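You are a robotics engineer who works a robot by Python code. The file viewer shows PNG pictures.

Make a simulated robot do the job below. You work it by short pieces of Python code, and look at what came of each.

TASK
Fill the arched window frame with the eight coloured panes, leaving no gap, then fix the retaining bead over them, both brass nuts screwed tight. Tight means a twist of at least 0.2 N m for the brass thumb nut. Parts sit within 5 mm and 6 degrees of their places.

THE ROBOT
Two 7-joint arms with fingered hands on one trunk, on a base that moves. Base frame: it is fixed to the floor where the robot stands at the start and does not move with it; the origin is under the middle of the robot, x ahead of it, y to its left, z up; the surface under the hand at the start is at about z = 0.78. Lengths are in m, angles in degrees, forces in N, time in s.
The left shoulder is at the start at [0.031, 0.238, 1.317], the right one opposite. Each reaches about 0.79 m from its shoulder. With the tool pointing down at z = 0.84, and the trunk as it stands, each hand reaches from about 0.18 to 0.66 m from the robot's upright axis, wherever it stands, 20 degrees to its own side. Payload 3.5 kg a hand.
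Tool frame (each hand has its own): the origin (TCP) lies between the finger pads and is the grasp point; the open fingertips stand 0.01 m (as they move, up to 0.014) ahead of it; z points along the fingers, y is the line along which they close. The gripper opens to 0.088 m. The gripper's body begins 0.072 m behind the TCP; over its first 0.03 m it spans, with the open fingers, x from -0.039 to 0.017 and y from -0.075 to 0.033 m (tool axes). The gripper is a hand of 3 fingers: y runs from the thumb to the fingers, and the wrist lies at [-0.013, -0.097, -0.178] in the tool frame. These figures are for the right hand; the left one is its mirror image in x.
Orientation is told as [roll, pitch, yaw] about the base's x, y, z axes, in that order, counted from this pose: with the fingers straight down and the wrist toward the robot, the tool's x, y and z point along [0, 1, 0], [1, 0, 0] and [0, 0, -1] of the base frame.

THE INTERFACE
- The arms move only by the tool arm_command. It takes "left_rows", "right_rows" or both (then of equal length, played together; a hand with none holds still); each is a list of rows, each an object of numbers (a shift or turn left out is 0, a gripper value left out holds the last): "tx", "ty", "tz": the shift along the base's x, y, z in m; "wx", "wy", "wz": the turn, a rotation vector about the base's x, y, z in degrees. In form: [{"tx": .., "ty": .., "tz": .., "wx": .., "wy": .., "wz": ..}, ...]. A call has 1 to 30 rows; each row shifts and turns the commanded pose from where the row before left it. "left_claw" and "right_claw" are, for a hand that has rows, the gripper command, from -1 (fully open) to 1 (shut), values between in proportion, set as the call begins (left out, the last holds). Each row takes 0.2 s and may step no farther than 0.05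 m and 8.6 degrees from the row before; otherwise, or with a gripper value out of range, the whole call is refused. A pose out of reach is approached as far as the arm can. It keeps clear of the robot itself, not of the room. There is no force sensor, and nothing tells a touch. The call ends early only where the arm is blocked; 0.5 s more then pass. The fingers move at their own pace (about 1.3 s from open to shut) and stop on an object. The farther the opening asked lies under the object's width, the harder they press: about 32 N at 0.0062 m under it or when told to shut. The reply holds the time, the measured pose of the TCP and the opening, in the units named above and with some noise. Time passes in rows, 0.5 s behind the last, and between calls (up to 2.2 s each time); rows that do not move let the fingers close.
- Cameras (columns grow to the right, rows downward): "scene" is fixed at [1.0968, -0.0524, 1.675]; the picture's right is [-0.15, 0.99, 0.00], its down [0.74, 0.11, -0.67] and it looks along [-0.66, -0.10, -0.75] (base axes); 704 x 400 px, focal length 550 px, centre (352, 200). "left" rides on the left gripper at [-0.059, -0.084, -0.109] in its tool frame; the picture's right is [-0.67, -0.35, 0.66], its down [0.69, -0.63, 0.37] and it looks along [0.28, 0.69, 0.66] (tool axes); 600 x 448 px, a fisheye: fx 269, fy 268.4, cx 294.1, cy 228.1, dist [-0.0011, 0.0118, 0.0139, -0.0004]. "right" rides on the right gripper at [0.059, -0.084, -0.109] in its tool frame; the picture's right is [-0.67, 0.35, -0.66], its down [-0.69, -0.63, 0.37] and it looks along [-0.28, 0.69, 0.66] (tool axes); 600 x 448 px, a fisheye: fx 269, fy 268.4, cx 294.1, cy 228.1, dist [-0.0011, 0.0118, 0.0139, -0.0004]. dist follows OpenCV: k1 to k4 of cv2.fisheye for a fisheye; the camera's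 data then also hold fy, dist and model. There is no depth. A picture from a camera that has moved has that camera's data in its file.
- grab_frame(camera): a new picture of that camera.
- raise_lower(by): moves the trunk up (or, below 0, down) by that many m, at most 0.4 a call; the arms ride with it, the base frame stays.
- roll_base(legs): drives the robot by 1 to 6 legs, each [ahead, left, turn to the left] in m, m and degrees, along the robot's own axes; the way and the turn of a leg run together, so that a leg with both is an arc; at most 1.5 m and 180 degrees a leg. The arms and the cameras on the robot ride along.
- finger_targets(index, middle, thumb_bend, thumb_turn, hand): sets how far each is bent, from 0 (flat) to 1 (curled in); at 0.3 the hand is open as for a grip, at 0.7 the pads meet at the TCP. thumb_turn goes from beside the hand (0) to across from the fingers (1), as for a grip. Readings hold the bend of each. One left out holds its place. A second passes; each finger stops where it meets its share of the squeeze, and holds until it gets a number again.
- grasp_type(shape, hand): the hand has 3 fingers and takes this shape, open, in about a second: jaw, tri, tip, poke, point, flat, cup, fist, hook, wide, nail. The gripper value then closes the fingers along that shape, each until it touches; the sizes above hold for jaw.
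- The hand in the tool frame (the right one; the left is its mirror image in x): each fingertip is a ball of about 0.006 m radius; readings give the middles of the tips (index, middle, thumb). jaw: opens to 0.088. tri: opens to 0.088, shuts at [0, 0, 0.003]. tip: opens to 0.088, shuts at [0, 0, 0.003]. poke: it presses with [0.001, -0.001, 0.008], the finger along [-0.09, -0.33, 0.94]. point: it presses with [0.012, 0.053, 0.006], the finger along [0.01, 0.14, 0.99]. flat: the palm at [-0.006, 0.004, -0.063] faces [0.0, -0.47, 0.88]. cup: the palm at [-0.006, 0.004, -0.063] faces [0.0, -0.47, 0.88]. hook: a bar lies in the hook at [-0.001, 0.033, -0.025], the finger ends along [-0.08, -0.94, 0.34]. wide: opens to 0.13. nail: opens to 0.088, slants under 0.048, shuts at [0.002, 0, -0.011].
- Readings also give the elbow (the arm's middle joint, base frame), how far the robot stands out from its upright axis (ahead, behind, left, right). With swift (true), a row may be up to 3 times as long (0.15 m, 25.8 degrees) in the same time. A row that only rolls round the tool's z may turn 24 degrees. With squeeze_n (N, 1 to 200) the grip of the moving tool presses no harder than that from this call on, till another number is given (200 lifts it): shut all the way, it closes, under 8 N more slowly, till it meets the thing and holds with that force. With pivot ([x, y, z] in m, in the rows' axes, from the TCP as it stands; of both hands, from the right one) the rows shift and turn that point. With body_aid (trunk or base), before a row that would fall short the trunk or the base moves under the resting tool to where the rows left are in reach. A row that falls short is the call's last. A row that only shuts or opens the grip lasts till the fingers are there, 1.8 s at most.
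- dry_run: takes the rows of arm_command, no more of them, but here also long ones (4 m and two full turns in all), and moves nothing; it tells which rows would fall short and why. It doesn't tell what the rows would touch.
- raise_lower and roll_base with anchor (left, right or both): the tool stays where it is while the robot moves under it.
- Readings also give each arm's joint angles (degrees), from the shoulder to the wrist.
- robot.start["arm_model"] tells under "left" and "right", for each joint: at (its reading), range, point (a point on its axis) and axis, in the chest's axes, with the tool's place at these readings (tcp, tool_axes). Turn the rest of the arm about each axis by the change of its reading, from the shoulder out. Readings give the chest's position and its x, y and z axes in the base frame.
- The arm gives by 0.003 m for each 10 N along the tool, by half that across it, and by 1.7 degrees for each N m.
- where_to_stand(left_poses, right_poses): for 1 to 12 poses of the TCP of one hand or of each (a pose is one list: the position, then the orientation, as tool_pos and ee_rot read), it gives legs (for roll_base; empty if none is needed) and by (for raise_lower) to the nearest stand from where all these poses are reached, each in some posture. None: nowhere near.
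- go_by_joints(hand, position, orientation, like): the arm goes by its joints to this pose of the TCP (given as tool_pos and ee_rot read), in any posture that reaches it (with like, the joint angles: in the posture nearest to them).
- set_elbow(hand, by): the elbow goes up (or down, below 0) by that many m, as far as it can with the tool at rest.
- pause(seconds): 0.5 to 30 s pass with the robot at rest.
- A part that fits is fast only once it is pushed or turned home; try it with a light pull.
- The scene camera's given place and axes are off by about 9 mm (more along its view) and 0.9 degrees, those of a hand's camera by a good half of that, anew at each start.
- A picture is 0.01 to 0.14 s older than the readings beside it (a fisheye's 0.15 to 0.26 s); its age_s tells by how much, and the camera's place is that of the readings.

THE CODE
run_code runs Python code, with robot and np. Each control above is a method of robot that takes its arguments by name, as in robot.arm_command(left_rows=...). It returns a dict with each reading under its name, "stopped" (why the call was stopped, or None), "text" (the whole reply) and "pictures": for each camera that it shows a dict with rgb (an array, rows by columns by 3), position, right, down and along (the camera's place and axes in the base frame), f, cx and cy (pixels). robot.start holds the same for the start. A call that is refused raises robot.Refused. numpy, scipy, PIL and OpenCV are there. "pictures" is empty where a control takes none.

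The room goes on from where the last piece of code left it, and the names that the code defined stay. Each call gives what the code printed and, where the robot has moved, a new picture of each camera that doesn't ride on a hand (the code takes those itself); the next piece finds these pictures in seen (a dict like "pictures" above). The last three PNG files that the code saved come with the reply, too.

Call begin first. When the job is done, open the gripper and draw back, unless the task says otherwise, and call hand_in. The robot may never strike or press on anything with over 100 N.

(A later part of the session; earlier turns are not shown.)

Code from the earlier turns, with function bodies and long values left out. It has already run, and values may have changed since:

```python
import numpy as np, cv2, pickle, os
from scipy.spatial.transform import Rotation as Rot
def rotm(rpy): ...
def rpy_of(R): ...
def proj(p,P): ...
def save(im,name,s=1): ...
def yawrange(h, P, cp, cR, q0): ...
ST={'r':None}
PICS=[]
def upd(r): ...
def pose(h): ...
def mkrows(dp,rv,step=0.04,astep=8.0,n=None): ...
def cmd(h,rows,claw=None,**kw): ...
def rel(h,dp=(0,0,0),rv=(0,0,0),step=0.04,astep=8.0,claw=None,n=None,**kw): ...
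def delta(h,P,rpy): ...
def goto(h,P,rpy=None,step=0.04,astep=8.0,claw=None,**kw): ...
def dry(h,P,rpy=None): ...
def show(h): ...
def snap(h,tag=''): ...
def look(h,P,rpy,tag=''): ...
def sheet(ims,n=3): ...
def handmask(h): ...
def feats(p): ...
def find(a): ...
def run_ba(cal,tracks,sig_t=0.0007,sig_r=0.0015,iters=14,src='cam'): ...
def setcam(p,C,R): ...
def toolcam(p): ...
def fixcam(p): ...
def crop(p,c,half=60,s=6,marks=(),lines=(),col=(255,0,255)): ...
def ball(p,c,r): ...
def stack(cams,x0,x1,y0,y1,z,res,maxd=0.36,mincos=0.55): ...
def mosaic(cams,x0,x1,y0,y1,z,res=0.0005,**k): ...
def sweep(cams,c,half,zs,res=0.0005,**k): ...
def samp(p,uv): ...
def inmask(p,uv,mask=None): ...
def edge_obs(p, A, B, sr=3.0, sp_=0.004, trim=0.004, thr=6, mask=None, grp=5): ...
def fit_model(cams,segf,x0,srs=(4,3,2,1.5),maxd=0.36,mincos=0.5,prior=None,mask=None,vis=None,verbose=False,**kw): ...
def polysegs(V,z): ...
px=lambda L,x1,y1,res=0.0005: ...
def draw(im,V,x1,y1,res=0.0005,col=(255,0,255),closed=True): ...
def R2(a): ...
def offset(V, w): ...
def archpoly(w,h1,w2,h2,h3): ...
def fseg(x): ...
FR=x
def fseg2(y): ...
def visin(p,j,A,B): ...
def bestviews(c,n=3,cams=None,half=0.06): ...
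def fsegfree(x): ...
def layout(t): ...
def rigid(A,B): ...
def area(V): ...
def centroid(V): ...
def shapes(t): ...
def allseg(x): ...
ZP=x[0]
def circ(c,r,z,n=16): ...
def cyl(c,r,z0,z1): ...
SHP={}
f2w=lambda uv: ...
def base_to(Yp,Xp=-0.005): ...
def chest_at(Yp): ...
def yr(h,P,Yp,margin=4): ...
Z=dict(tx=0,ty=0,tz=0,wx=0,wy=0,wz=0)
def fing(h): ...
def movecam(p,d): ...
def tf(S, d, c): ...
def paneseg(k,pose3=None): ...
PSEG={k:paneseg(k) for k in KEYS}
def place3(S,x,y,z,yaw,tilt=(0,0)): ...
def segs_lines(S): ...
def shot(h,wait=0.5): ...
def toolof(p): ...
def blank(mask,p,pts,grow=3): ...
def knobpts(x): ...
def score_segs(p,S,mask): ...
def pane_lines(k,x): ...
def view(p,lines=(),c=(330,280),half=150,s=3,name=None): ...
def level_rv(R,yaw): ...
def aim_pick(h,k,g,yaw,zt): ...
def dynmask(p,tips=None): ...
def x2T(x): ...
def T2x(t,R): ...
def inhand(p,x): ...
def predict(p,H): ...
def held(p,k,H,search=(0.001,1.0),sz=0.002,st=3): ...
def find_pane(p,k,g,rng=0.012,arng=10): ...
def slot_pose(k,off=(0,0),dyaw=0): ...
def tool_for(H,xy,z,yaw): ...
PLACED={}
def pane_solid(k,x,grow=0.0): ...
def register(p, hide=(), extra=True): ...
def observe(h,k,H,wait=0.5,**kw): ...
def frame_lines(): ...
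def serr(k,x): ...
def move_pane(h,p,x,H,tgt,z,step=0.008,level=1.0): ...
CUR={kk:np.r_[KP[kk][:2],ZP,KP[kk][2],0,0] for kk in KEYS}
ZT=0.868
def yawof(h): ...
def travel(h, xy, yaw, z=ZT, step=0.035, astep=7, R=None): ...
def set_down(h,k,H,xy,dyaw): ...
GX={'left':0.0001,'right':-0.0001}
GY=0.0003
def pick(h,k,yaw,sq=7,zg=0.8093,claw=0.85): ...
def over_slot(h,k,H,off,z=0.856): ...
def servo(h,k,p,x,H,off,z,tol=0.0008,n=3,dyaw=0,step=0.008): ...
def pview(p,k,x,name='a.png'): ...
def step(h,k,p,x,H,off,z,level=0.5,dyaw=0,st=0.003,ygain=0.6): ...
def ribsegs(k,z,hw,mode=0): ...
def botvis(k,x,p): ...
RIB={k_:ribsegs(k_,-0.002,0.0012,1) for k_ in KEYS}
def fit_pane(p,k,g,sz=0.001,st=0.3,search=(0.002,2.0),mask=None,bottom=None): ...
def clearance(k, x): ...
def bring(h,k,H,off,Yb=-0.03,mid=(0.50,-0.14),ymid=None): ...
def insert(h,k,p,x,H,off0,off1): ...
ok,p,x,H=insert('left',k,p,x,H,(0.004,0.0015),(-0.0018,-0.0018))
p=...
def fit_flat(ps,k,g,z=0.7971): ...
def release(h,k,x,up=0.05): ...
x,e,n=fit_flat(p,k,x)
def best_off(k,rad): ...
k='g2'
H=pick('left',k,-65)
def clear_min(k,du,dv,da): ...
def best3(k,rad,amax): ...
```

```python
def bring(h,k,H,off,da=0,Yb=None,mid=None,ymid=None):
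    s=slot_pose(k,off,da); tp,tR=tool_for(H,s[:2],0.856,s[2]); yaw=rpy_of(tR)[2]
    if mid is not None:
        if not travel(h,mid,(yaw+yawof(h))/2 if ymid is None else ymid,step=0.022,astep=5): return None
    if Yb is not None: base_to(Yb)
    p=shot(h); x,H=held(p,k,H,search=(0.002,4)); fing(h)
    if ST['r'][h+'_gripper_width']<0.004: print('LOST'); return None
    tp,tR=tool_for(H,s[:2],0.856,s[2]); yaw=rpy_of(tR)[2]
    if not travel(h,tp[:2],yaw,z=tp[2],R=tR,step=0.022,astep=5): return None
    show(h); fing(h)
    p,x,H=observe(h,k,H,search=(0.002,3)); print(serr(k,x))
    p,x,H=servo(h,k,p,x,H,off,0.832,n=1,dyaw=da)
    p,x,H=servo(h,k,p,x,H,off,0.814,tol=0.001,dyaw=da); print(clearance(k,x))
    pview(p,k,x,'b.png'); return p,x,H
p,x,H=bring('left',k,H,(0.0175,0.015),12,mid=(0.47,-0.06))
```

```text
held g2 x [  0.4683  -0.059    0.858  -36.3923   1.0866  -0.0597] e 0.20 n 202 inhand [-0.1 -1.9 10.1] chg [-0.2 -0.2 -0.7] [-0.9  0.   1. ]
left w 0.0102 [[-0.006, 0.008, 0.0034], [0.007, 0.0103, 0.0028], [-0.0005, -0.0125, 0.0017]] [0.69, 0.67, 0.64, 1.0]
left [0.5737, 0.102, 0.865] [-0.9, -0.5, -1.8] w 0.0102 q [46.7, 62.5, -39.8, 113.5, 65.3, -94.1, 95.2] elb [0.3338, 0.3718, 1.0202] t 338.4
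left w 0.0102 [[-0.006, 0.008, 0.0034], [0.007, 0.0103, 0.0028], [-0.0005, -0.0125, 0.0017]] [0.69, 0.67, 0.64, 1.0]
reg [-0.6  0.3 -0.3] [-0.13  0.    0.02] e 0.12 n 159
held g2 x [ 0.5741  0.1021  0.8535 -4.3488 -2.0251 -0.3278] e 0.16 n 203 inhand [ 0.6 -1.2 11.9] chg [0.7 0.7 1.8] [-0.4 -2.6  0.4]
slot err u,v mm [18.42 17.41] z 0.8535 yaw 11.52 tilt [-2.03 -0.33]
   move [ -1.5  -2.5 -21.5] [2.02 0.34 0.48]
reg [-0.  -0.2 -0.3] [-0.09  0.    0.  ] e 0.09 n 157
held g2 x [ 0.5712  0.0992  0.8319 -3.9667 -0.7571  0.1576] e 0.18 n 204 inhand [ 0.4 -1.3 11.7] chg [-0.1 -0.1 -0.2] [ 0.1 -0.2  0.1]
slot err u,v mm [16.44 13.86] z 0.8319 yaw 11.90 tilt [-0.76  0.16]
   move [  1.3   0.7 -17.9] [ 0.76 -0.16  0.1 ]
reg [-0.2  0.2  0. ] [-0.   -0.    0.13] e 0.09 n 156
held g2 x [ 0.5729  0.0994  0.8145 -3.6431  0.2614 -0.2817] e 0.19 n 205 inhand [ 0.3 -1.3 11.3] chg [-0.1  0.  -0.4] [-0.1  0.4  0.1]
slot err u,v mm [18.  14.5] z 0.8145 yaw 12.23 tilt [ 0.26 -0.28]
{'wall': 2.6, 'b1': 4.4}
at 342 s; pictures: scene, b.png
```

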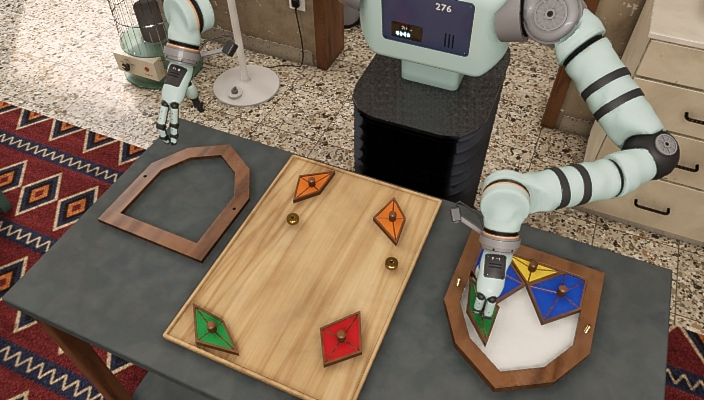

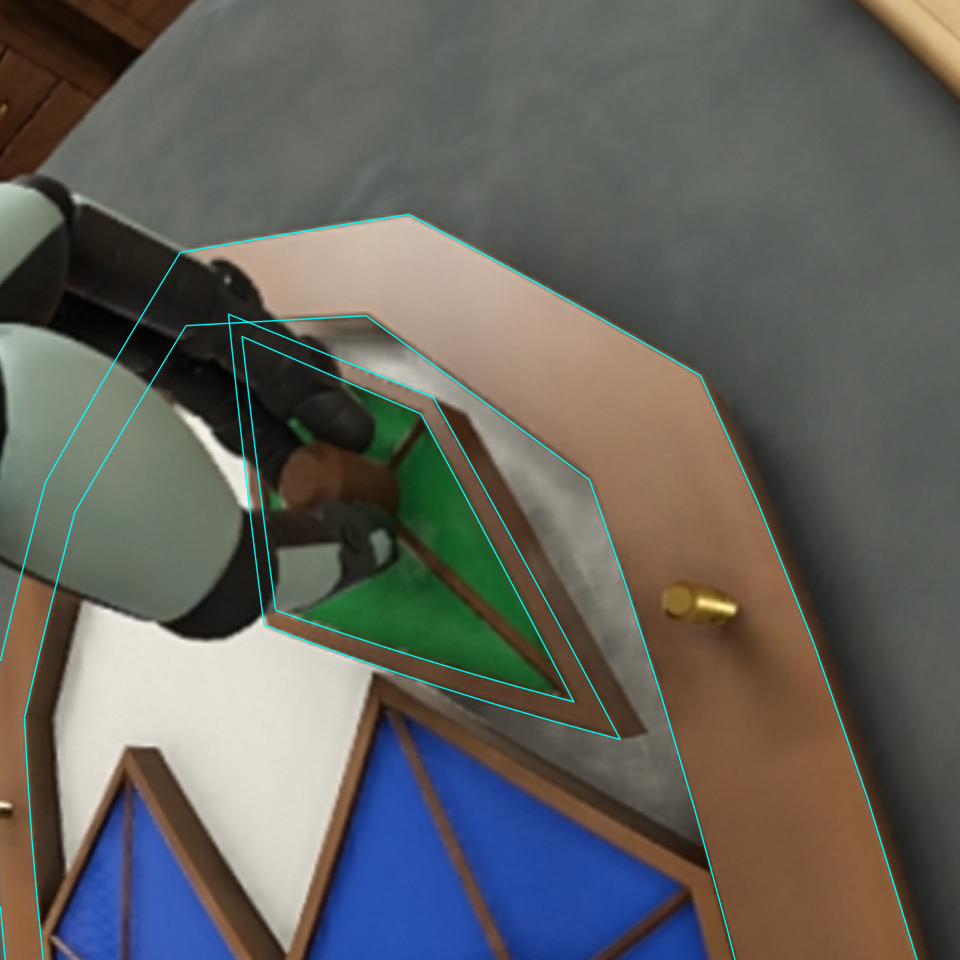

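```python
def slide(h,k,p,x,H,path):
    for i,(du,dv,da,z) in enumerate(path):
        p,x,H=step(h,k,p,x,H,(du,dv),z,dyaw=da,ygain=1.0); print('      ',clearance(k,x))
        if x[2]-z>0.0025 or np.hypot(*x[4:6])>3.5: print('CAUGHT?'); pview(p,k,x); return False,p,x,H
    pview(p,k,x); return True,p,x,H
ok,p,x,H=slide('left',k,p,x,H,[(0.017,0.015,12,0.805),(0.016,0.014,11,0.799),(0.0084,0.006,4.8,0.7985),(0.0035,0.0025,1.2,0.7982),(-0.0005,-0.0015,0,0.7975)])
```

```text
move [-0.8  0.8 -9.5] [-0.13  0.14 -0.23]
reg [ 0.2 -0.3  0.5] [-0.01 -0.01  0.01] e 0.10 n 159
held g2 x [ 0.5703  0.0993  0.8054 -3.3805 -3.3773  2.0976] e 0.23 n 175 inhand [-0.3 -2.1 11.2] chg [-0.6 -0.9 -0.2] [ 2.3 -3.7 -0.7]
slot err u,v mm [15.49 13.74] z 0.8054 yaw 12.49 tilt [-3.38  2.1 ]
       {'wall': 0.9, 'b1': 2.9}
CAUGHT?
at 343 s; pictures: scene, a.png
```

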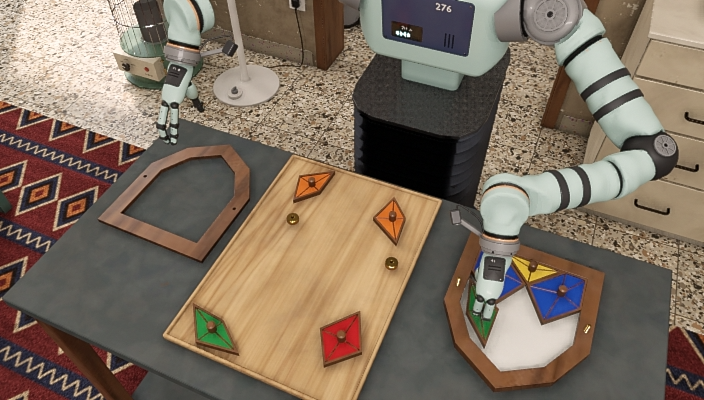

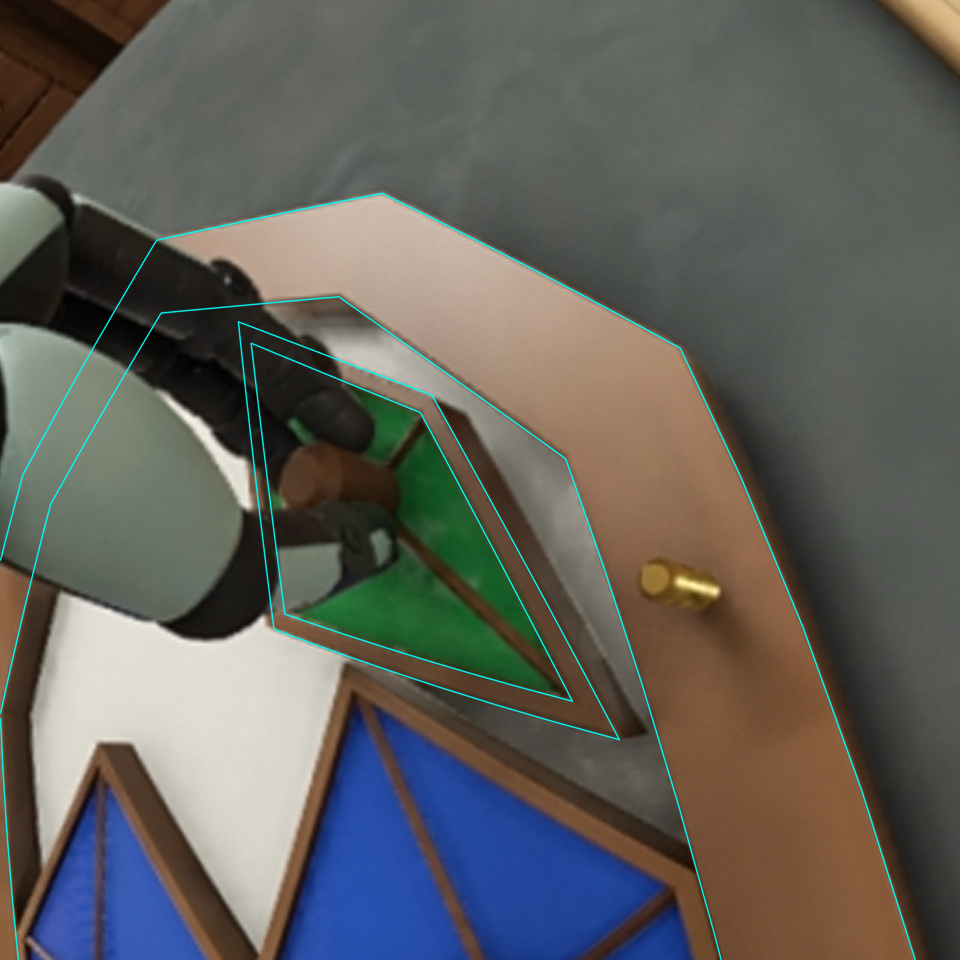

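```python
def fit_model(cams,segf,x0,srs=(4,3,2,1.5),maxd=0.36,mincos=0.5,prior=None,mask=None,vis=None,verbose=False,**kw):
    x=np.array(x0,float)
    for sr in srs:
        S=segf(x); O=[]
        for p in cams:
            si=[];tt=[];uu=[];nn=[];ww=[]
            for j,(A,B) in enumerate(S):
                m=(A+B)/2; d=np.linalg.norm(m-p['position'])
                if d>maxd or (p['position'][2]-m[2])/d<mincos: continue
                if vis is not None and not vis(p,j,A,B): continue
                mk=mask if mask is not None else p.get('fmask')
                t,u,n,g=edge_obs(p,A,B,sr,mask=mk,**kw); si.append(np.full(len(t),j));tt.append(t);uu.append(u);nn.append(n);ww.append(np.minimum(g/30,1))
            if si and sum(map(len,si)): O.append((p,np.concatenate(si),np.concatenate(tt),np.concatenate(uu),np.concatenate(nn),np.concatenate(ww)))
        def f(x):
            S=segf(x); return np.concatenate([((proj(p,S[si,0]+t[:,None]*(S[si,1]-S[si,0]))-u)*n).sum(1)*np.sqrt(w) for p,si,t,u,n,w in O])
        pf=(lambda x:np.zeros(0)) if prior is None else prior
        for it in range(6):
            r=f(x); r2=pf(x); w=1/np.sqrt(1+(r/(max(0.4,sr/4)*(2 if it==0 else 1)))**2)
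            J=np.stack([np.r_[(f(x+d)-r)*w,pf(x+d)-r2]/1e-6 for d in np.eye(len(x))*1e-6],1)
            sc=np.linalg.norm(J,axis=0)+1e-9
            x=x-np.linalg.lstsq(np.vstack([J/sc,1e-3*np.eye(len(x))]),np.r_[r*w,r2,np.zeros(len(x))],rcond=None)[0]/sc
    r=f(x); return x,float(np.median(np.abs(r))),len(r)
LASTP={}
def slip(p,k,x):
    # mean shift in px of the glass pattern against the last picture
    q=LASTP.get(k); LASTP[k]=p
    if q is None: return -1
    t,R=x2T(x); V=np.c_[offset(SHP[k],0.002),np.zeros(len(SHP[k]))]@R.T+t
    m=np.zeros((448,600),np.uint8); cv2.fillConvexPoly(m,np.round(proj(p,V)).astype(np.int32),255); m&=p['mask']
    g=lambda a:cv2.cvtColor(a['rgb'],cv2.COLOR_RGB2LAB)
    fl=cv2.calcOpticalFlowFarneback(g(q)[...,0],g(p)[...,0],None,0.5,2,15,3,5,1.1,0)
    G=cv2.Sobel(g(p)[...,0],cv2.CV_32F,1,0)**2+cv2.Sobel(g(p)[...,0],cv2.CV_32F,0,1)**2; G=G*(m>0)
    return float((np.linalg.norm(fl,axis=-1)*G).sum()/G.sum())
def held(p,k,H,search=(0.001,1.0),sz=0.001,st=1.5):
    x,e,n=fit_pane(p,k,predict(p,H),sz=sz,st=st,search=search); H2=inhand(p,x)
    dr=Rot.from_matrix(H2[1]@H[1].T).as_rotvec(degrees=True)
    print('held',k,'e %.2f n %d'%(e,n),'inhand',np.round(H2[0]*1000,1),'chg',np.round((H2[0]-H[0])*1000,1),np.round(dr,1),'slip px %.2f'%slip(p,k,x))
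    return x,H2
def step(h,k,p,x,H,off,z,level=0.5,dyaw=0,st=0.003,ygain=0.6):
    s=slot_pose(k,off,dyaw); s[2]=x[3]+ygain*((s[2]-x[3]+180)%360-180)
    move_pane(h,p,x,H,s,z,step=st,level=level); p,x,H=observe(h,k,H,sz=0.0002,st=0.25); print(serr(k,x)); return p,x,H
pp=fixcam(PICS[-2]); pp['mask']=dynmask(pp)
H=inhand(pp,np.array([0.5729,0.0994,0.8145,-3.6431,0.2614,-0.2817])); x_,H=held(pp,k,H)
p,x,H=observe('left',k,H,sz=0.0002,st=0.25); print(serr(k,x),clearance(k,x))
ok,p,x,H=slide('left',k,p,x,H,[(0.016,0.0145,11,0.799),(0.0084,0.006,4.8,0.7985),(0.0035,0.0025,1.2,0.7982),(-0.0005,-0.0015,0,0.7975)])
```

```text
held g2 e 0.20 n 199 inhand [ 0.3 -1.3 11.2] chg [ 0.4 -0.4 -0.1] [-0.1  0.  -0.1] slip px -1.00
reg [ 0.1 -0.3  0.5] [-0.01 -0.01  0.01] e 0.10 n 152
held g2 e 0.27 n 169 inhand [ 0.2 -1.3 11.2] chg [-0.1 -0.   0. ] [ 0.1 -0.1  0. ] slip px 0.81
slot err u,v mm [16.15 14.44] z 0.8054 yaw 11.72 tilt [ 0.16 -0.25] {'wall': 3.1, 'b1': 2.8}
   move [-0.1  0.1 -6.4] [-0.08  0.13 -0.72]
reg [-1.2 -0.   0.3] [0.01 0.   0.04] e 0.11 n 151
held g2 e 0.30 n 169 inhand [ 0.2 -1.3 11.2] chg [-0.  0. -0.] [ 0.  -0.1  0. ] slip px 0.69
slot err u,v mm [16.62 14.37] z 0.7987 yaw 11.25 tilt [ 0.12 -0.22]
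       {'wall': 3.5, 'b1': 3.3}
   move [-10.2  -5.9  -0.2] [-0.04  0.12 -6.45]
reg [ 0.1  0.2 -0.8] [-0.01  0.    0.04] e 0.10 n 135
held g2 e 0.36 n 169 inhand [ 0.2 -1.7 11.1] chg [-0.  -0.4 -0. ] [ 0.  -0.  -1.1] slip px 1.19
slot err u,v mm [8.99 7.1 ] z 0.7981 yaw 5.83 tilt [ 0.24 -0.05]
       {'wall': 2.0, 'b1': 1.6}
   move [-6.6 -3.   0.1] [-0.12  0.04 -4.63]
reg [-0.2 -0.3 -0.4] [-0.    0.    0.04] e 0.12 n 136
held g2 e 0.32 n 168 inhand [ 0.4 -1.9 11.3] chg [ 0.2 -0.2  0.1] [-0.  -0.  -0.4] slip px 0.65
slot err u,v mm [3.21 2.39] z 0.7989 yaw 1.56 tilt [-0.06  0.  ]
       {'wall': 1.5, 'b1': 1.0}
   move [-4.7 -2.8 -1.4] [ 0.03 -0.   -1.56]
reg [ 0.5 -0.1  0.8] [ 0.01 -0.01  0.03] e 0.12 n 136
held g2 e 0.19 n 172 inhand [ 0.1 -2.5 11.2] chg [-0.3 -0.7 -0. ] [0.1 0.1 0.1] slip px 0.90
slot err u,v mm [-1.08 -1.72] z 0.7976 yaw 0.14 tilt [0.21 0.16]
       {'wall': -0.5, 'b1': 1.0}
at 350 s; pictures: scene, a.png
```

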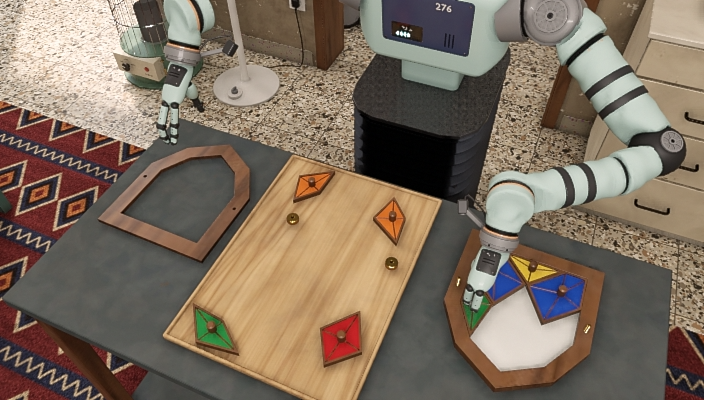

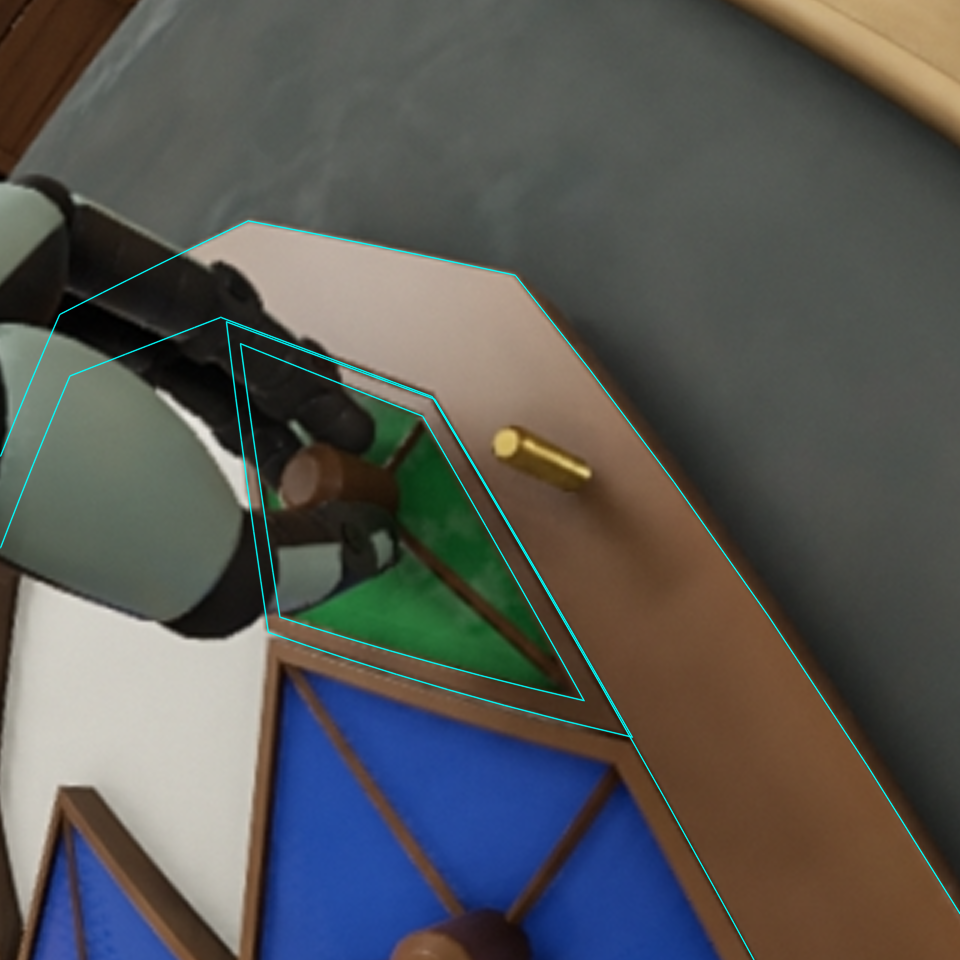

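```python
p,x=release('left',k,x); print(clearance(k,x)); view(p,c=(380,280),half=160,s=3,name='b.png')
travel('left',(0.56,0.04),-14,z=0.88); base_to(-0.42)
k='g1'; H=pick('left',k,-8); show('left')
```

```text
reg [-0.2  0.2  0.5] [ 0.02 -0.    0.02] e 0.08 n 135
free fit slot err u,v mm [-1.1  -1.48] z 0.7972 yaw -0.05 tilt [ 1.54 -0.67] 0.24 290
released slot err u,v mm [-0.98 -1.33] z 0.7971 yaw 0.22 tilt [0. 0.] 0.29 290
{'wall': -0.2, 'b1': 0.8}
base [-0.1095, -0.3987, -13.6] table frame [-0.0076 -0.4134]
left [0.674, -0.365, 0.8675] [0.0, -0.1, -7.7] w 0.0321 q [78.1, 29.2, -44.7, 37.6, 62.3, -66.2, 47.7] elb [0.3208, -0.207, 1.0548] t 359.9
pane [ 0.6742 -0.3662  0.7978 68.9073] 0.2 241 move [  0.1  -1.5 -35.2]
pane [ 0.6752 -0.3664  0.7975 69.0399] 0.23 223 move [ -2.6  -1.  -14.5]
pane [ 0.6737 -0.3662  0.7973 68.9625] 0.32 174 move [ 0.5 -0.  -8.6]
bad fit
left [0.6732, -0.366, 0.8182] [0.1, -0.1, -8.1] w 0.0319 q [77.5, 23.9, -45.4, 26.5, 60.0, -56.2, 40.6] elb [0.312, -0.2352, 1.0399] t 363.5
at 363 s; pictures: scene, b.png, a.png
```

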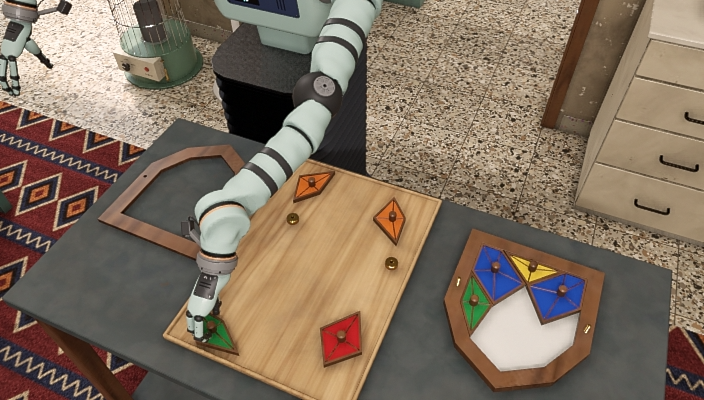

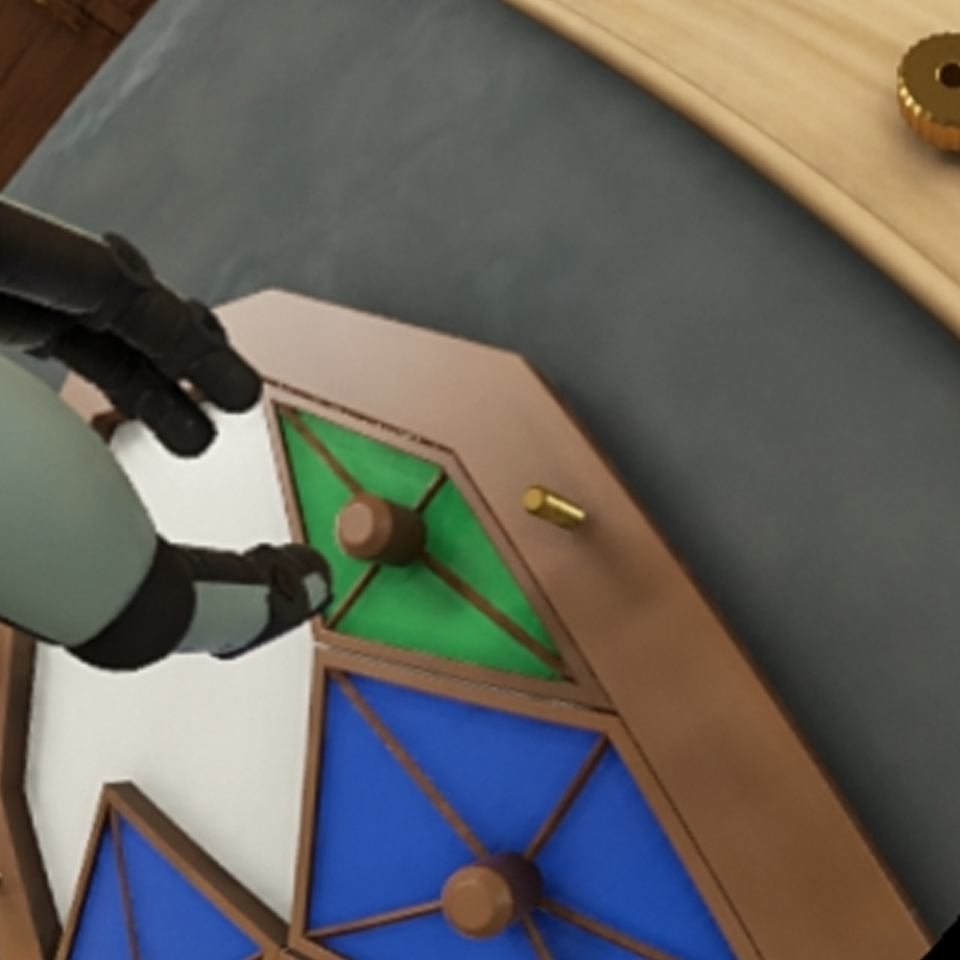

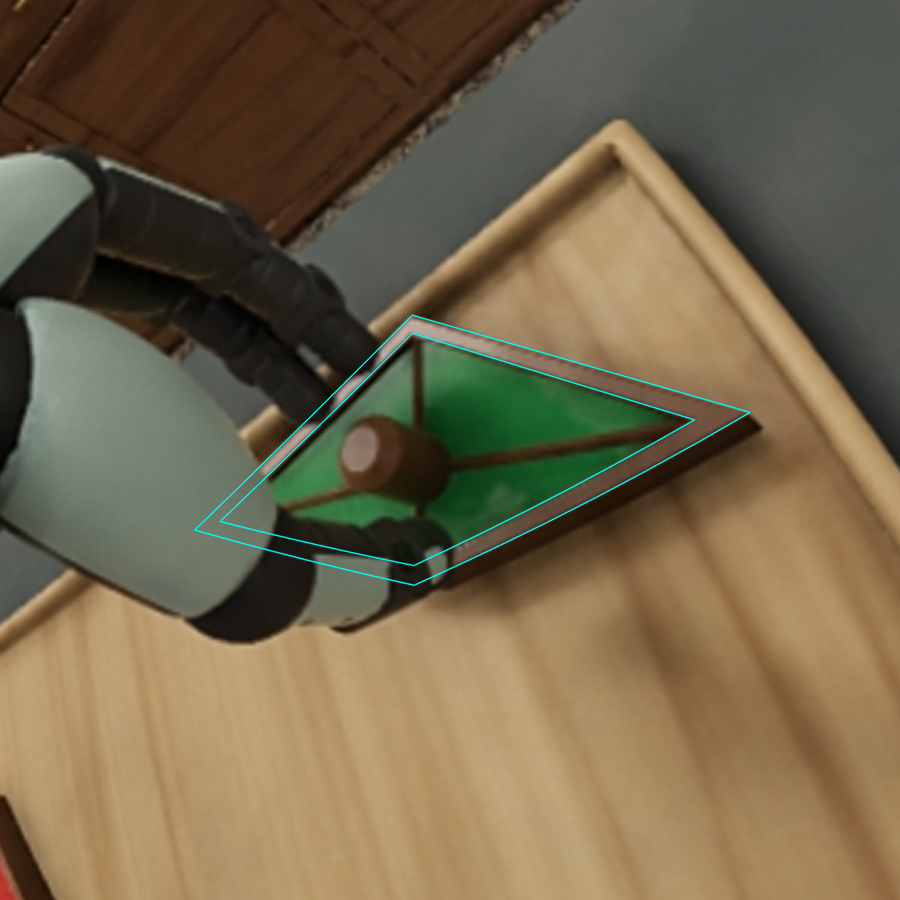

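```python
def pick(h,k,yaw,sq=7,zg=0.8093,claw=0.85,resume=False):
    g=CUR[k].copy()
    if not resume:
        if not travel(h,g[:2],yaw): return None
        cmd(h,[Z],0.25); show(h)
    for zt in ((zg,) if resume else (0.832,0.818,zg)):
        p=shot(h); x,e,n=fit_pane(p,k,g,sz=0.0005,st=0.1,search=(0.003,2)); tp,tR=toolof(p)
        tgt=np.r_[x[:2]-(rotm([0,0,yaw])@[GX[h],GY,0])[:2],zt+(x[2]-g[2])]
        print('pane',x[:4],round(e,2),n,'move',np.round((tgt-tp)*1000,1))
        if e>0.42 or np.linalg.norm(x[:2]-g[:2])>0.004: view(p,pane_lines(k,x),name='a.png'); print('bad fit'); return None
        r=rel(h,tgt-tp,level_rv(tR,yaw),step=0.01)
        if r['stopped']: return None
    for it in range(5):
        p=shot(h); x,e,n=fit_pane(p,k,g,sz=0.0005,st=0.1); H=inhand(p,x); print('before close',np.round(H[0]*1000,1))
        d=H[0]-[GX[h],GY,zg-ZP]
        if np.all(np.abs(d)<[0.0006,0.001,0.001]) or it==4: break
        rel(h,toolof(p)[1]@d*0.8)
    cmd(h,[Z],claw,squeeze_n=sq); p=shot(h); fing(h); x,H=held(p,k,H,search=(0.002,3),sz=0.0003,st=0.2); im1=view(p,pane_lines(k,x))
    rel(h,(0,0,0.005),step=0.0015); p=shot(h); x,H2=held(p,k,H,search=(0.001,2))
    if ST['r'][h+'_gripper_width']<0.004 or abs(H2[0][2]-H[0][2])>0.002 or x[2]<0.799: print('LOST?'); view(p,pane_lines(k,x),name='a.png'); return None
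    H=H2
    rel(h,(0,0,ZT-0.8143),step=0.008); p=shot(h); x,H=held(p,k,H,search=(0.001,2)); fing(h)
    save(np.hstack([im1,view(p,pane_lines(k,x))]),'a.png')
    if ST['r'][h+'_gripper_width']<0.004: print('LOST'); return None
    return H
H=pick('left',k,-8,resume=True); show('left')
print(best3(k,0.005,3),best3(k,0.012,8),best3(k,0.025,15))
```

```text
pane [ 0.6738 -0.3661  0.7972 68.9907] 0.3 173 move [ 0.5  0.  -8.6]
before close [ 0.7  0.6 12. ]
before close [-0.9  0.7 11.9]
before close [ 0.3  0.8 11.8]
left w 0.012 [[-0.0067, 0.0116, 0.0018], [0.0075, 0.0101, 0.0034], [-0.0005, -0.0106, 0.0019]] [0.65, 0.66, 0.65, 1.0]
held g1 e 0.26 n 168 inhand [-0.7  0.3 12. ] chg [-1.  -0.5  0.1] [-0.  -0.  -1.7] slip px -1.00
held g1 e 0.39 n 168 inhand [-0.3  0.8 13.2] chg [0.4 0.4 1.3] [-0.1  1.3 -1.6] slip px 1.16
held g1 e 0.36 n 198 inhand [-0.2  0.6 13.1] chg [ 0.2 -0.1 -0.1] [ 0.1  0.2 -0.3] slip px 0.41
left w 0.0115 [[-0.0062, 0.0112, 0.0031], [0.0075, 0.0101, 0.0034], [-0.0005, -0.0106, 0.0019]] [0.66, 0.66, 0.65, 1.0]
left [0.6736, -0.3667, 0.8675] [-0.2, 0.5, -7.7] w 0.0115 q [78.4, 28.4, -42.7, 36.2, 61.8, -67.3, 46.6] elb [0.3209, -0.2116, 1.0559] t 373.7
[ 1.7354  0.003  -0.0025 -1.2   ] [ 2.1315  0.0084 -0.0072 -4.8   ] [ 3.4962  0.015  -0.0125 -9.    ]
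at 374 s; pictures: scene, a.png
```

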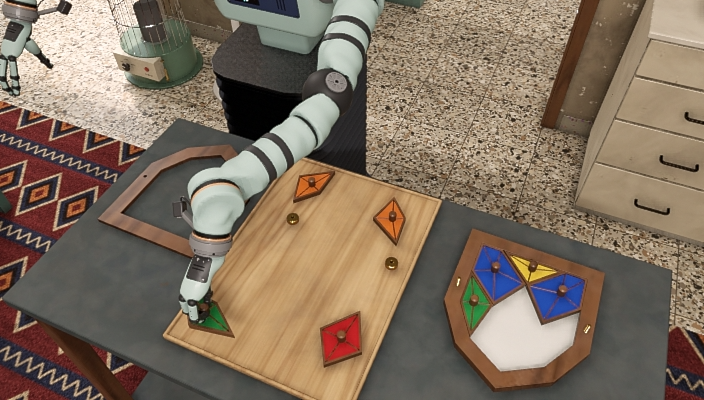

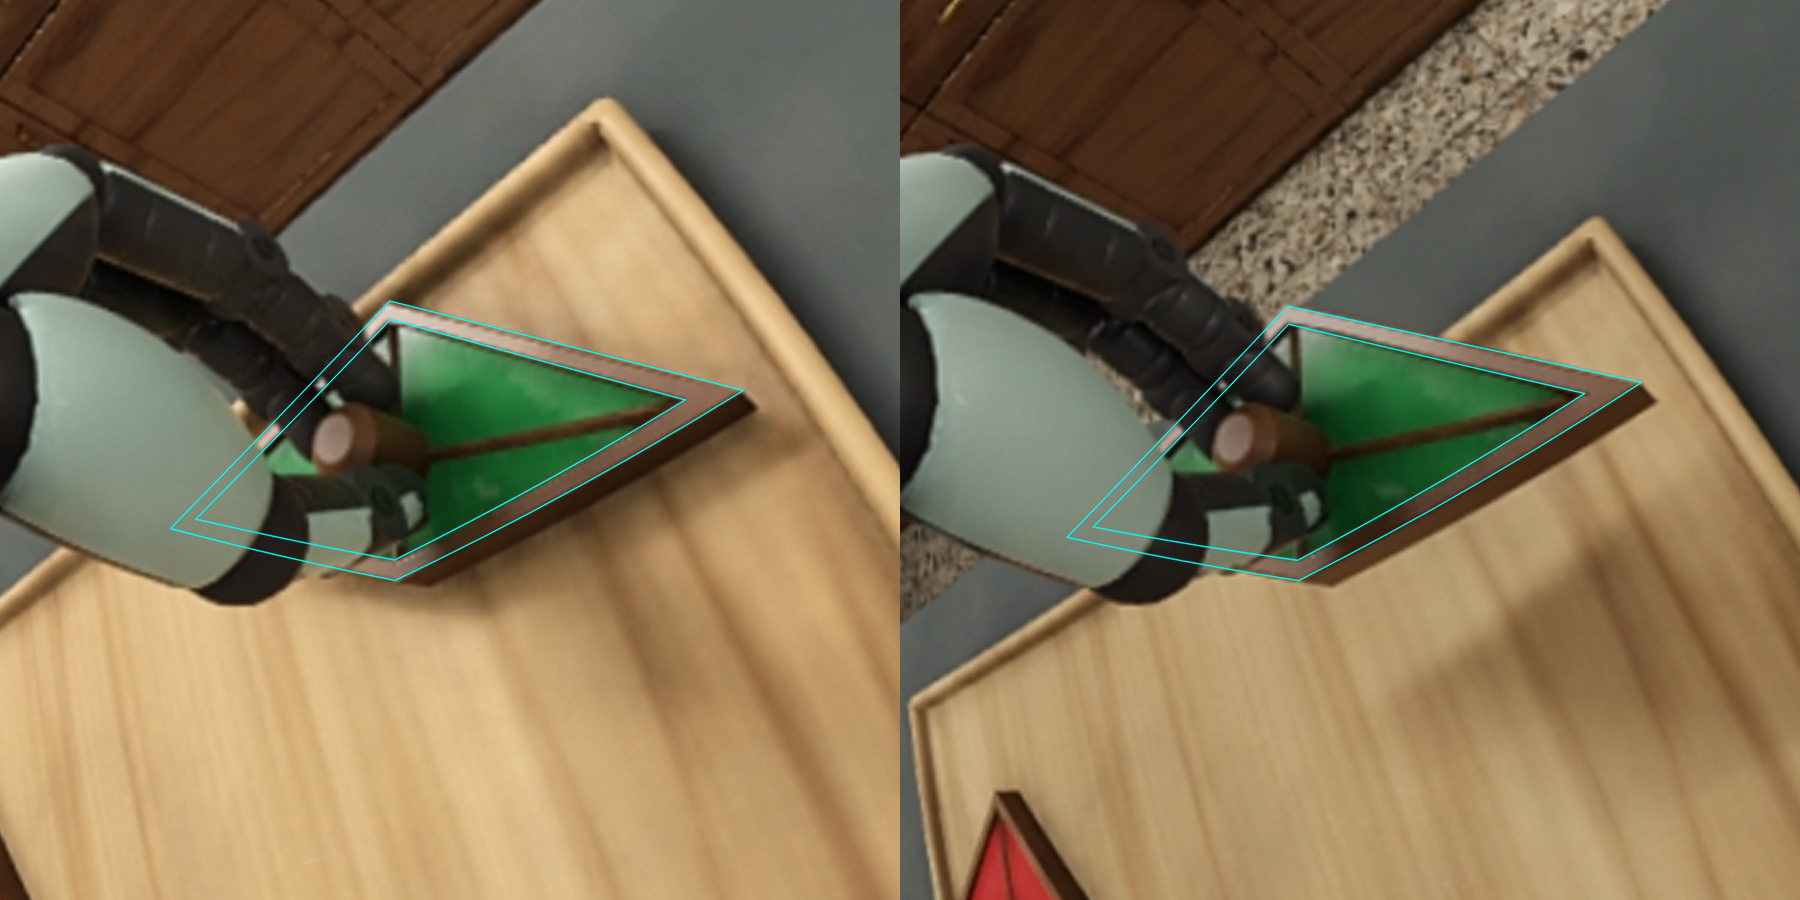

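```python
res=bring('left',k,H,(0.016,-0.0135),-10,Yb=0.08,mid=(0.48,-0.30))
if res: p,x,H=res
```

```text
base [0.0193, 0.0756, -13.6] table frame [0.    0.078]
held g1 e 0.15 n 198 inhand [ 0.   0.8 13.5] chg [0.2 0.1 0.4] [ 2.1 -0.3 -1.7] slip px 3.54
left w 0.0103 [[-0.0062, 0.0112, 0.0031], [0.0082, 0.0099, 0.0028], [-0.0011, -0.0103, 0.0025]] [0.65, 0.66, 0.65, 1.0]
left [0.6061, 0.2225, 0.87] [-1.3, -1.6, -107.8] w 0.0096 q [55.3, 56.5, -33.9, 71.7, 138.1, -104.7, -43.2] elb [0.3905, 0.4381, 1.0278] t 383.0
left w 0.0096 [[-0.0062, 0.0112, 0.0031], [0.0082, 0.0099, 0.0028], [0.0003, -0.0107, 0.0026]] [0.65, 0.66, 0.66, 1.0]
reg [0.7 0.4 0.1] [-0.03 -0.01  0.01] e 0.13 n 274
held g1 e 0.15 n 196 inhand [ 0.3  0.1 12.6] chg [ 0.2 -0.6 -0.9] [-1.6 -0.5  0.9] slip px 4.03
slot err u,v mm [ 15.35 -14.53] z 0.8573 yaw -10.85 tilt [-1.15  0.94]
   move [  0.7   0.6 -25.3] [ 1.15 -0.93  0.85]
reg [ 0.5  0.7 -0.7] [-0.02  0.    0.02] e 0.10 n 254
held g1 e 0.16 n 197 inhand [ 0.3 -0.1 12. ] chg [ 0.  -0.2 -0.6] [-0.  -0.1 -0.1] slip px 1.76
slot err u,v mm [ 16.74 -12.55] z 0.8319 yaw -10.22 tilt [-0.47  0.24]
   move [ -1.   -0.8 -17.9] [ 0.47 -0.24  0.22]
reg [1.3 0.3 0.1] [-0.08  0.   -0.01] e 0.14 n 245
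held g1 e 0.17 n 199 inhand [ 0.3  0.2 12.7] chg [0.1 0.4 0.7] [ 0.2 -0.2  0.1] slip px 2.05
slot err u,v mm [ 15.18 -13.7 ] z 0.8127 yaw -10.01 tilt [ 0.2  -0.01]
   move [0.8 0.  1.3] [-0.2   0.01  0.01]
reg [ 0.8  0.3 -0.7] [-0.06  0.01 -0.02] e 0.14 n 238
held g1 e 0.15 n 197 inhand [ 0.4  0.8 14. ] chg [0.  0.5 1.3] [ 0.3 -0.1  0.1] slip px 0.46
slot err u,v mm [ 16.83 -13.74] z 0.8123 yaw -10.15 tilt [0.51 0.06]
   move [-0.8  0.6  1.7] [-0.51 -0.06  0.15]
reg [ 1.2  0.  -0.7] [-0.07 -0.01 -0.02] e 0.13 n 237
held g1 e 0.15 n 196 inhand [ 0.3  0.7 14. ] chg [-0. -0.  0.] [ 0.1 -0.1 -0. ] slip px 0.42
slot err u,v mm [ 16.38 -13.21] z 0.8144 yaw -9.64 tilt [0.12 0.08]
{'wall': 3.3, 'b2': 4.6}
at 389 s; pictures: scene, b.png
```

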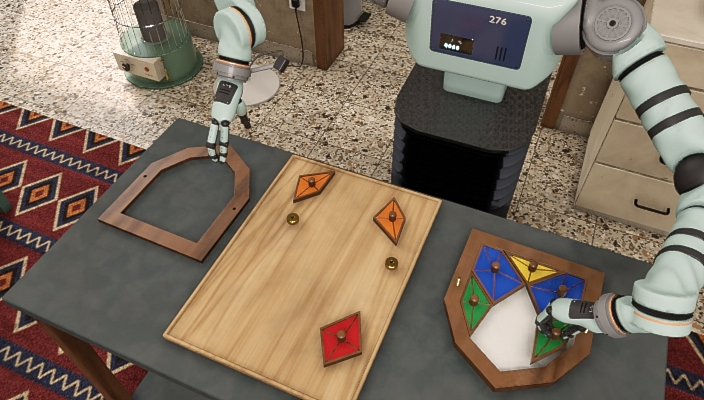

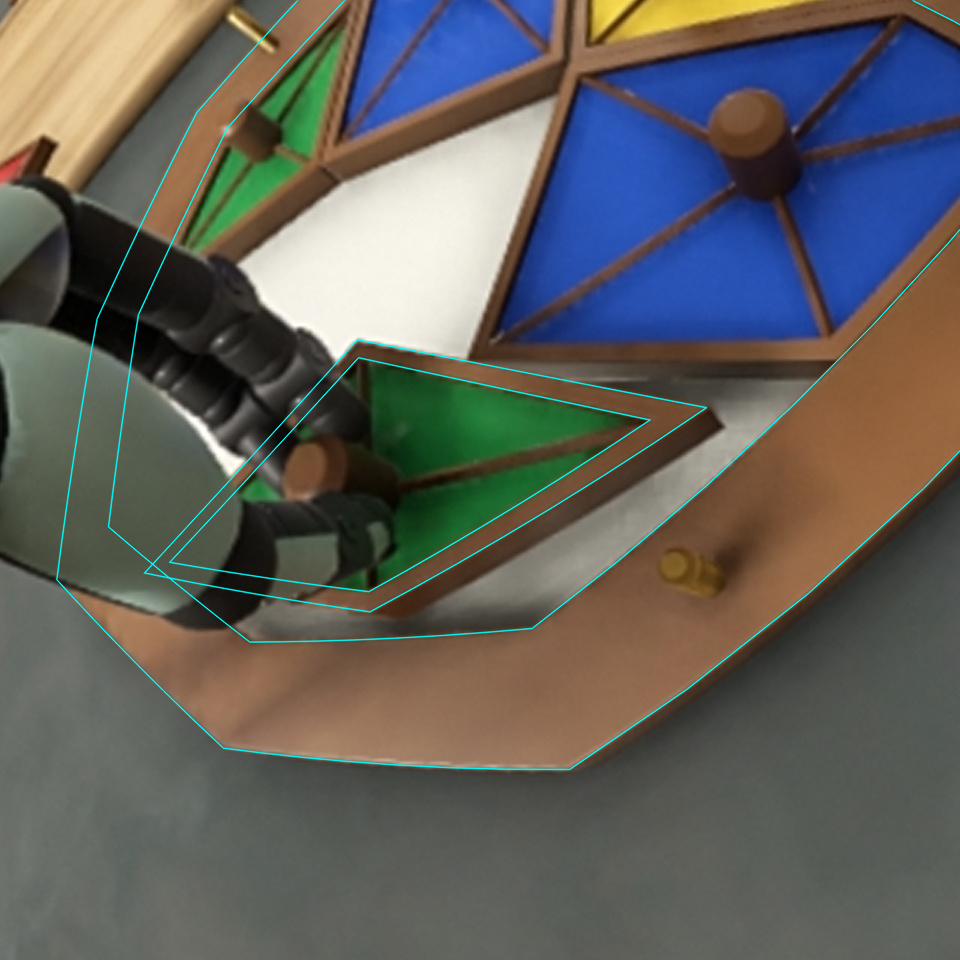

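```python
H=(np.array([0.0002,0.0002,0.0127]),H[1]); x=predict(p,H); print(serr(k,x))
ok,p,x,H=slide('left',k,p,x,H,[(0.016,-0.0135,-10,0.805),(0.015,-0.0125,-9,0.799),(0.0084,-0.007,-4.8,0.7985),(0.003,-0.0025,-1.2,0.7982),(-0.0008,0.0015,0,0.7975)])
```

```text
slot err u,v mm [ 16.25 -12.66] z 0.8157 yaw -9.64 tilt [0.12 0.08]
   move [ -0.5  -0.7 -10.7] [-0.06 -0.04 -0.36]
reg [ 2.   0.9 -0.2] [-0.06  0.    0.01] e 0.14 n 239
held g1 e 0.16 n 165 inhand [ 0.8  0.4 12.7] chg [ 0.6  0.2 -0. ] [0.1 0.1 1. ] slip px 2.45
slot err u,v mm [ 16.52 -14.47] z 0.8064 yaw -11.11 tilt [0.24 0.04]
       {'wall': 3.6, 'b2': 4.0}
   move [-1.   2.3 -7.4] [-0.12 -0.02  2.11]
reg [ 1.6  0.9 -0.5] [-0.04 -0.01 -0.02] e 0.13 n 229
held g1 e 0.17 n 165 inhand [ 0.6  0.4 12.6] chg [-0.2  0.  -0.1] [ 0.  0. -0.] slip px 1.66
slot err u,v mm [ 13.98 -12.46] z 0.7982 yaw -9.34 tilt [0.35 0.14]
       {'wall': 3.5, 'b2': 3.0}
   move [-3.9  6.8  0.3] [-0.17 -0.09  4.54]
reg [ 0.8 -0.1 -0.1] [-0.07 -0.01 -0.02] e 0.12 n 220
held g1 e 0.17 n 165 inhand [ 0.6  0.4 12.6] chg [ 0.1 -0.  -0. ] [ 0.1  0.1 -0.4] slip px 0.95
slot err u,v mm [ 8.95 -7.22] z 0.7986 yaw -4.12 tilt [ 0.09 -0.29]
       {'wall': 1.5, 'b2': 2.7}
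   move [-4.4  6.1 -0.4] [-0.05  0.14  2.92]
reg [ 1.2  1.  -0.3] [-0.06  0.   -0.01] e 0.13 n 223
held g1 e 0.19 n 168 inhand [ 0.4  0.1 12.6] chg [-0.2 -0.3  0. ] [ 0.2  0.2 -0.9] slip px 1.79
slot err u,v mm [ 2.41 -2.41] z 0.7993 yaw -0.53 tilt [ 0.33 -0.34]
       {'wall': 1.6, 'b2': 1.6}
   move [-2.   4.7 -1.8] [-0.17  0.17  0.53]
reg [0.7 1.  0.2] [-0.06 -0.01 -0.01] e 0.13 n 225
held g1 e 0.24 n 165 inhand [ 0.   0.8 12.7] chg [-0.4  0.7  0.1] [ 0.1  0.1 -0.3] slip px 2.38
slot err u,v mm [-1.36  0.85] z 0.7970 yaw 0.31 tilt [-0.05 -0.45]
       {'wall': 0.5, 'b2': 0.5}
at 396 s; pictures: scene, a.png
```

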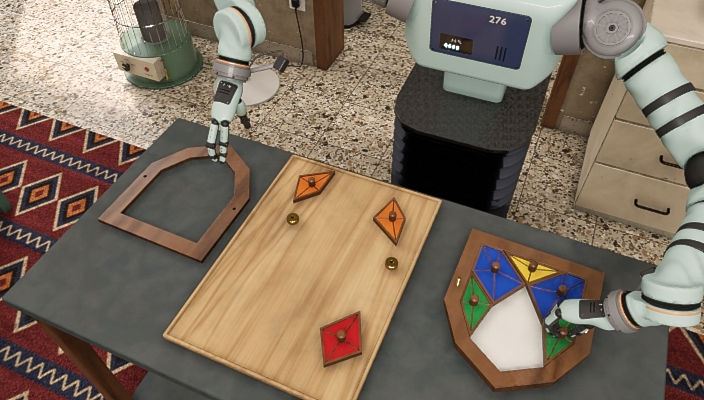

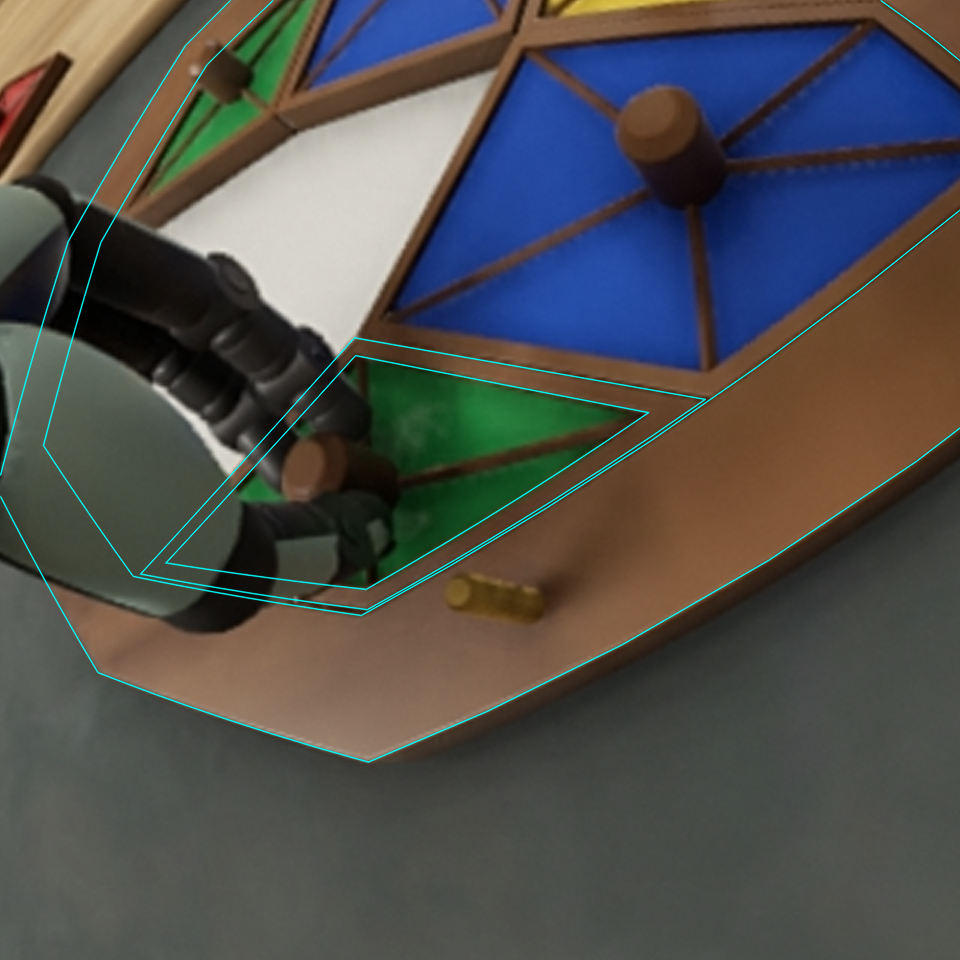

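```python
p,x=release('left',k,x); print(clearance(k,x)); view(p,c=(380,240),half=200,s=2,name='b.png')
travel('left',(0.52,0.16),-60,z=0.88); base_to(-0.2)
k='o2'; print(best3(k,0.005,3),best3(k,0.012,8))
H=pick('left',k,-65); show('left')
```

```text
reg [ 1.3  0.6 -0.6] [-0.01 -0.02 -0.01] e 0.09 n 239
free fit slot err u,v mm [-2.02  1.17] z 0.7967 yaw 0.42 tilt [-1.38 -1.08] 0.33 231
released slot err u,v mm [-1.88  1.09] z 0.7971 yaw -0.00 tilt [0. 0.] 0.31 229
{'wall': 0.3, 'b2': 0.6}
base [-0.0634, -0.1991, -14.4] table frame [-0.0123 -0.2086]
[ 3.6797 -0.004   0.003  -0.6   ] [ 5.8279 -0.0084  0.0072 -3.2   ]
left [0.3117, -0.2579, 0.871] [-0.2, 0.0, -64.9] w 0.0329 q [53.9, 43.1, -53.8, 133.5, 70.0, -92.6, 65.5] elb [0.3214, 0.1134, 0.9722] t 406.4
pane [  0.3065  -0.2612   0.7976 -57.1809] 0.17 305 move [ -5.6  -2.5 -39.2]
pane [  0.3064  -0.2614   0.7977 -57.0651] 0.16 221 move [  2.    1.6 -10.5]
pane [  0.3056  -0.26     0.7974 -57.0683] 0.15 188 move [-0.5 -0.5 -9.9]
before close [ 0.5  0.6 10.8]
left w 0.01 [[-0.008, 0.0095, 0.003], [0.0072, 0.0102, 0.0033], [0.0007, -0.0124, 0.0019]] [0.66, 0.66, 0.65, 1.0]
held o2 e 0.18 n 184 inhand [ 0.1 -0.9 10.8] chg [-0.4 -1.5  0. ] [-0.  -0.  -0.7] slip px -1.00
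held o2 e 0.18 n 186 inhand [ 0.3 -0.8 11.3] chg [0.2 0.  0.4] [0.3 0.9 0.1] slip px 0.69
held o2 e 0.17 n 220 inhand [ 0.6 -0.4 11.4] chg [0.3 0.4 0.1] [1.7 0.7 1.6] slip px 2.59
left w 0.0112 [[-0.008, 0.0095, 0.003], [0.0072, 0.0102, 0.0033], [0.0007, -0.0124, 0.0019]] [0.66, 0.66, 0.64, 1.0]
left [0.3053, -0.2632, 0.8666] [0.3, -0.4, -65.4] w 0.0112 q [53.7, 41.8, -55.1, 133.6, 68.1, -92.8, 66.0] elb [0.3206, 0.1065, 0.9702] t 416.7
at 417 s; pictures: scene, b.png, a.png
```

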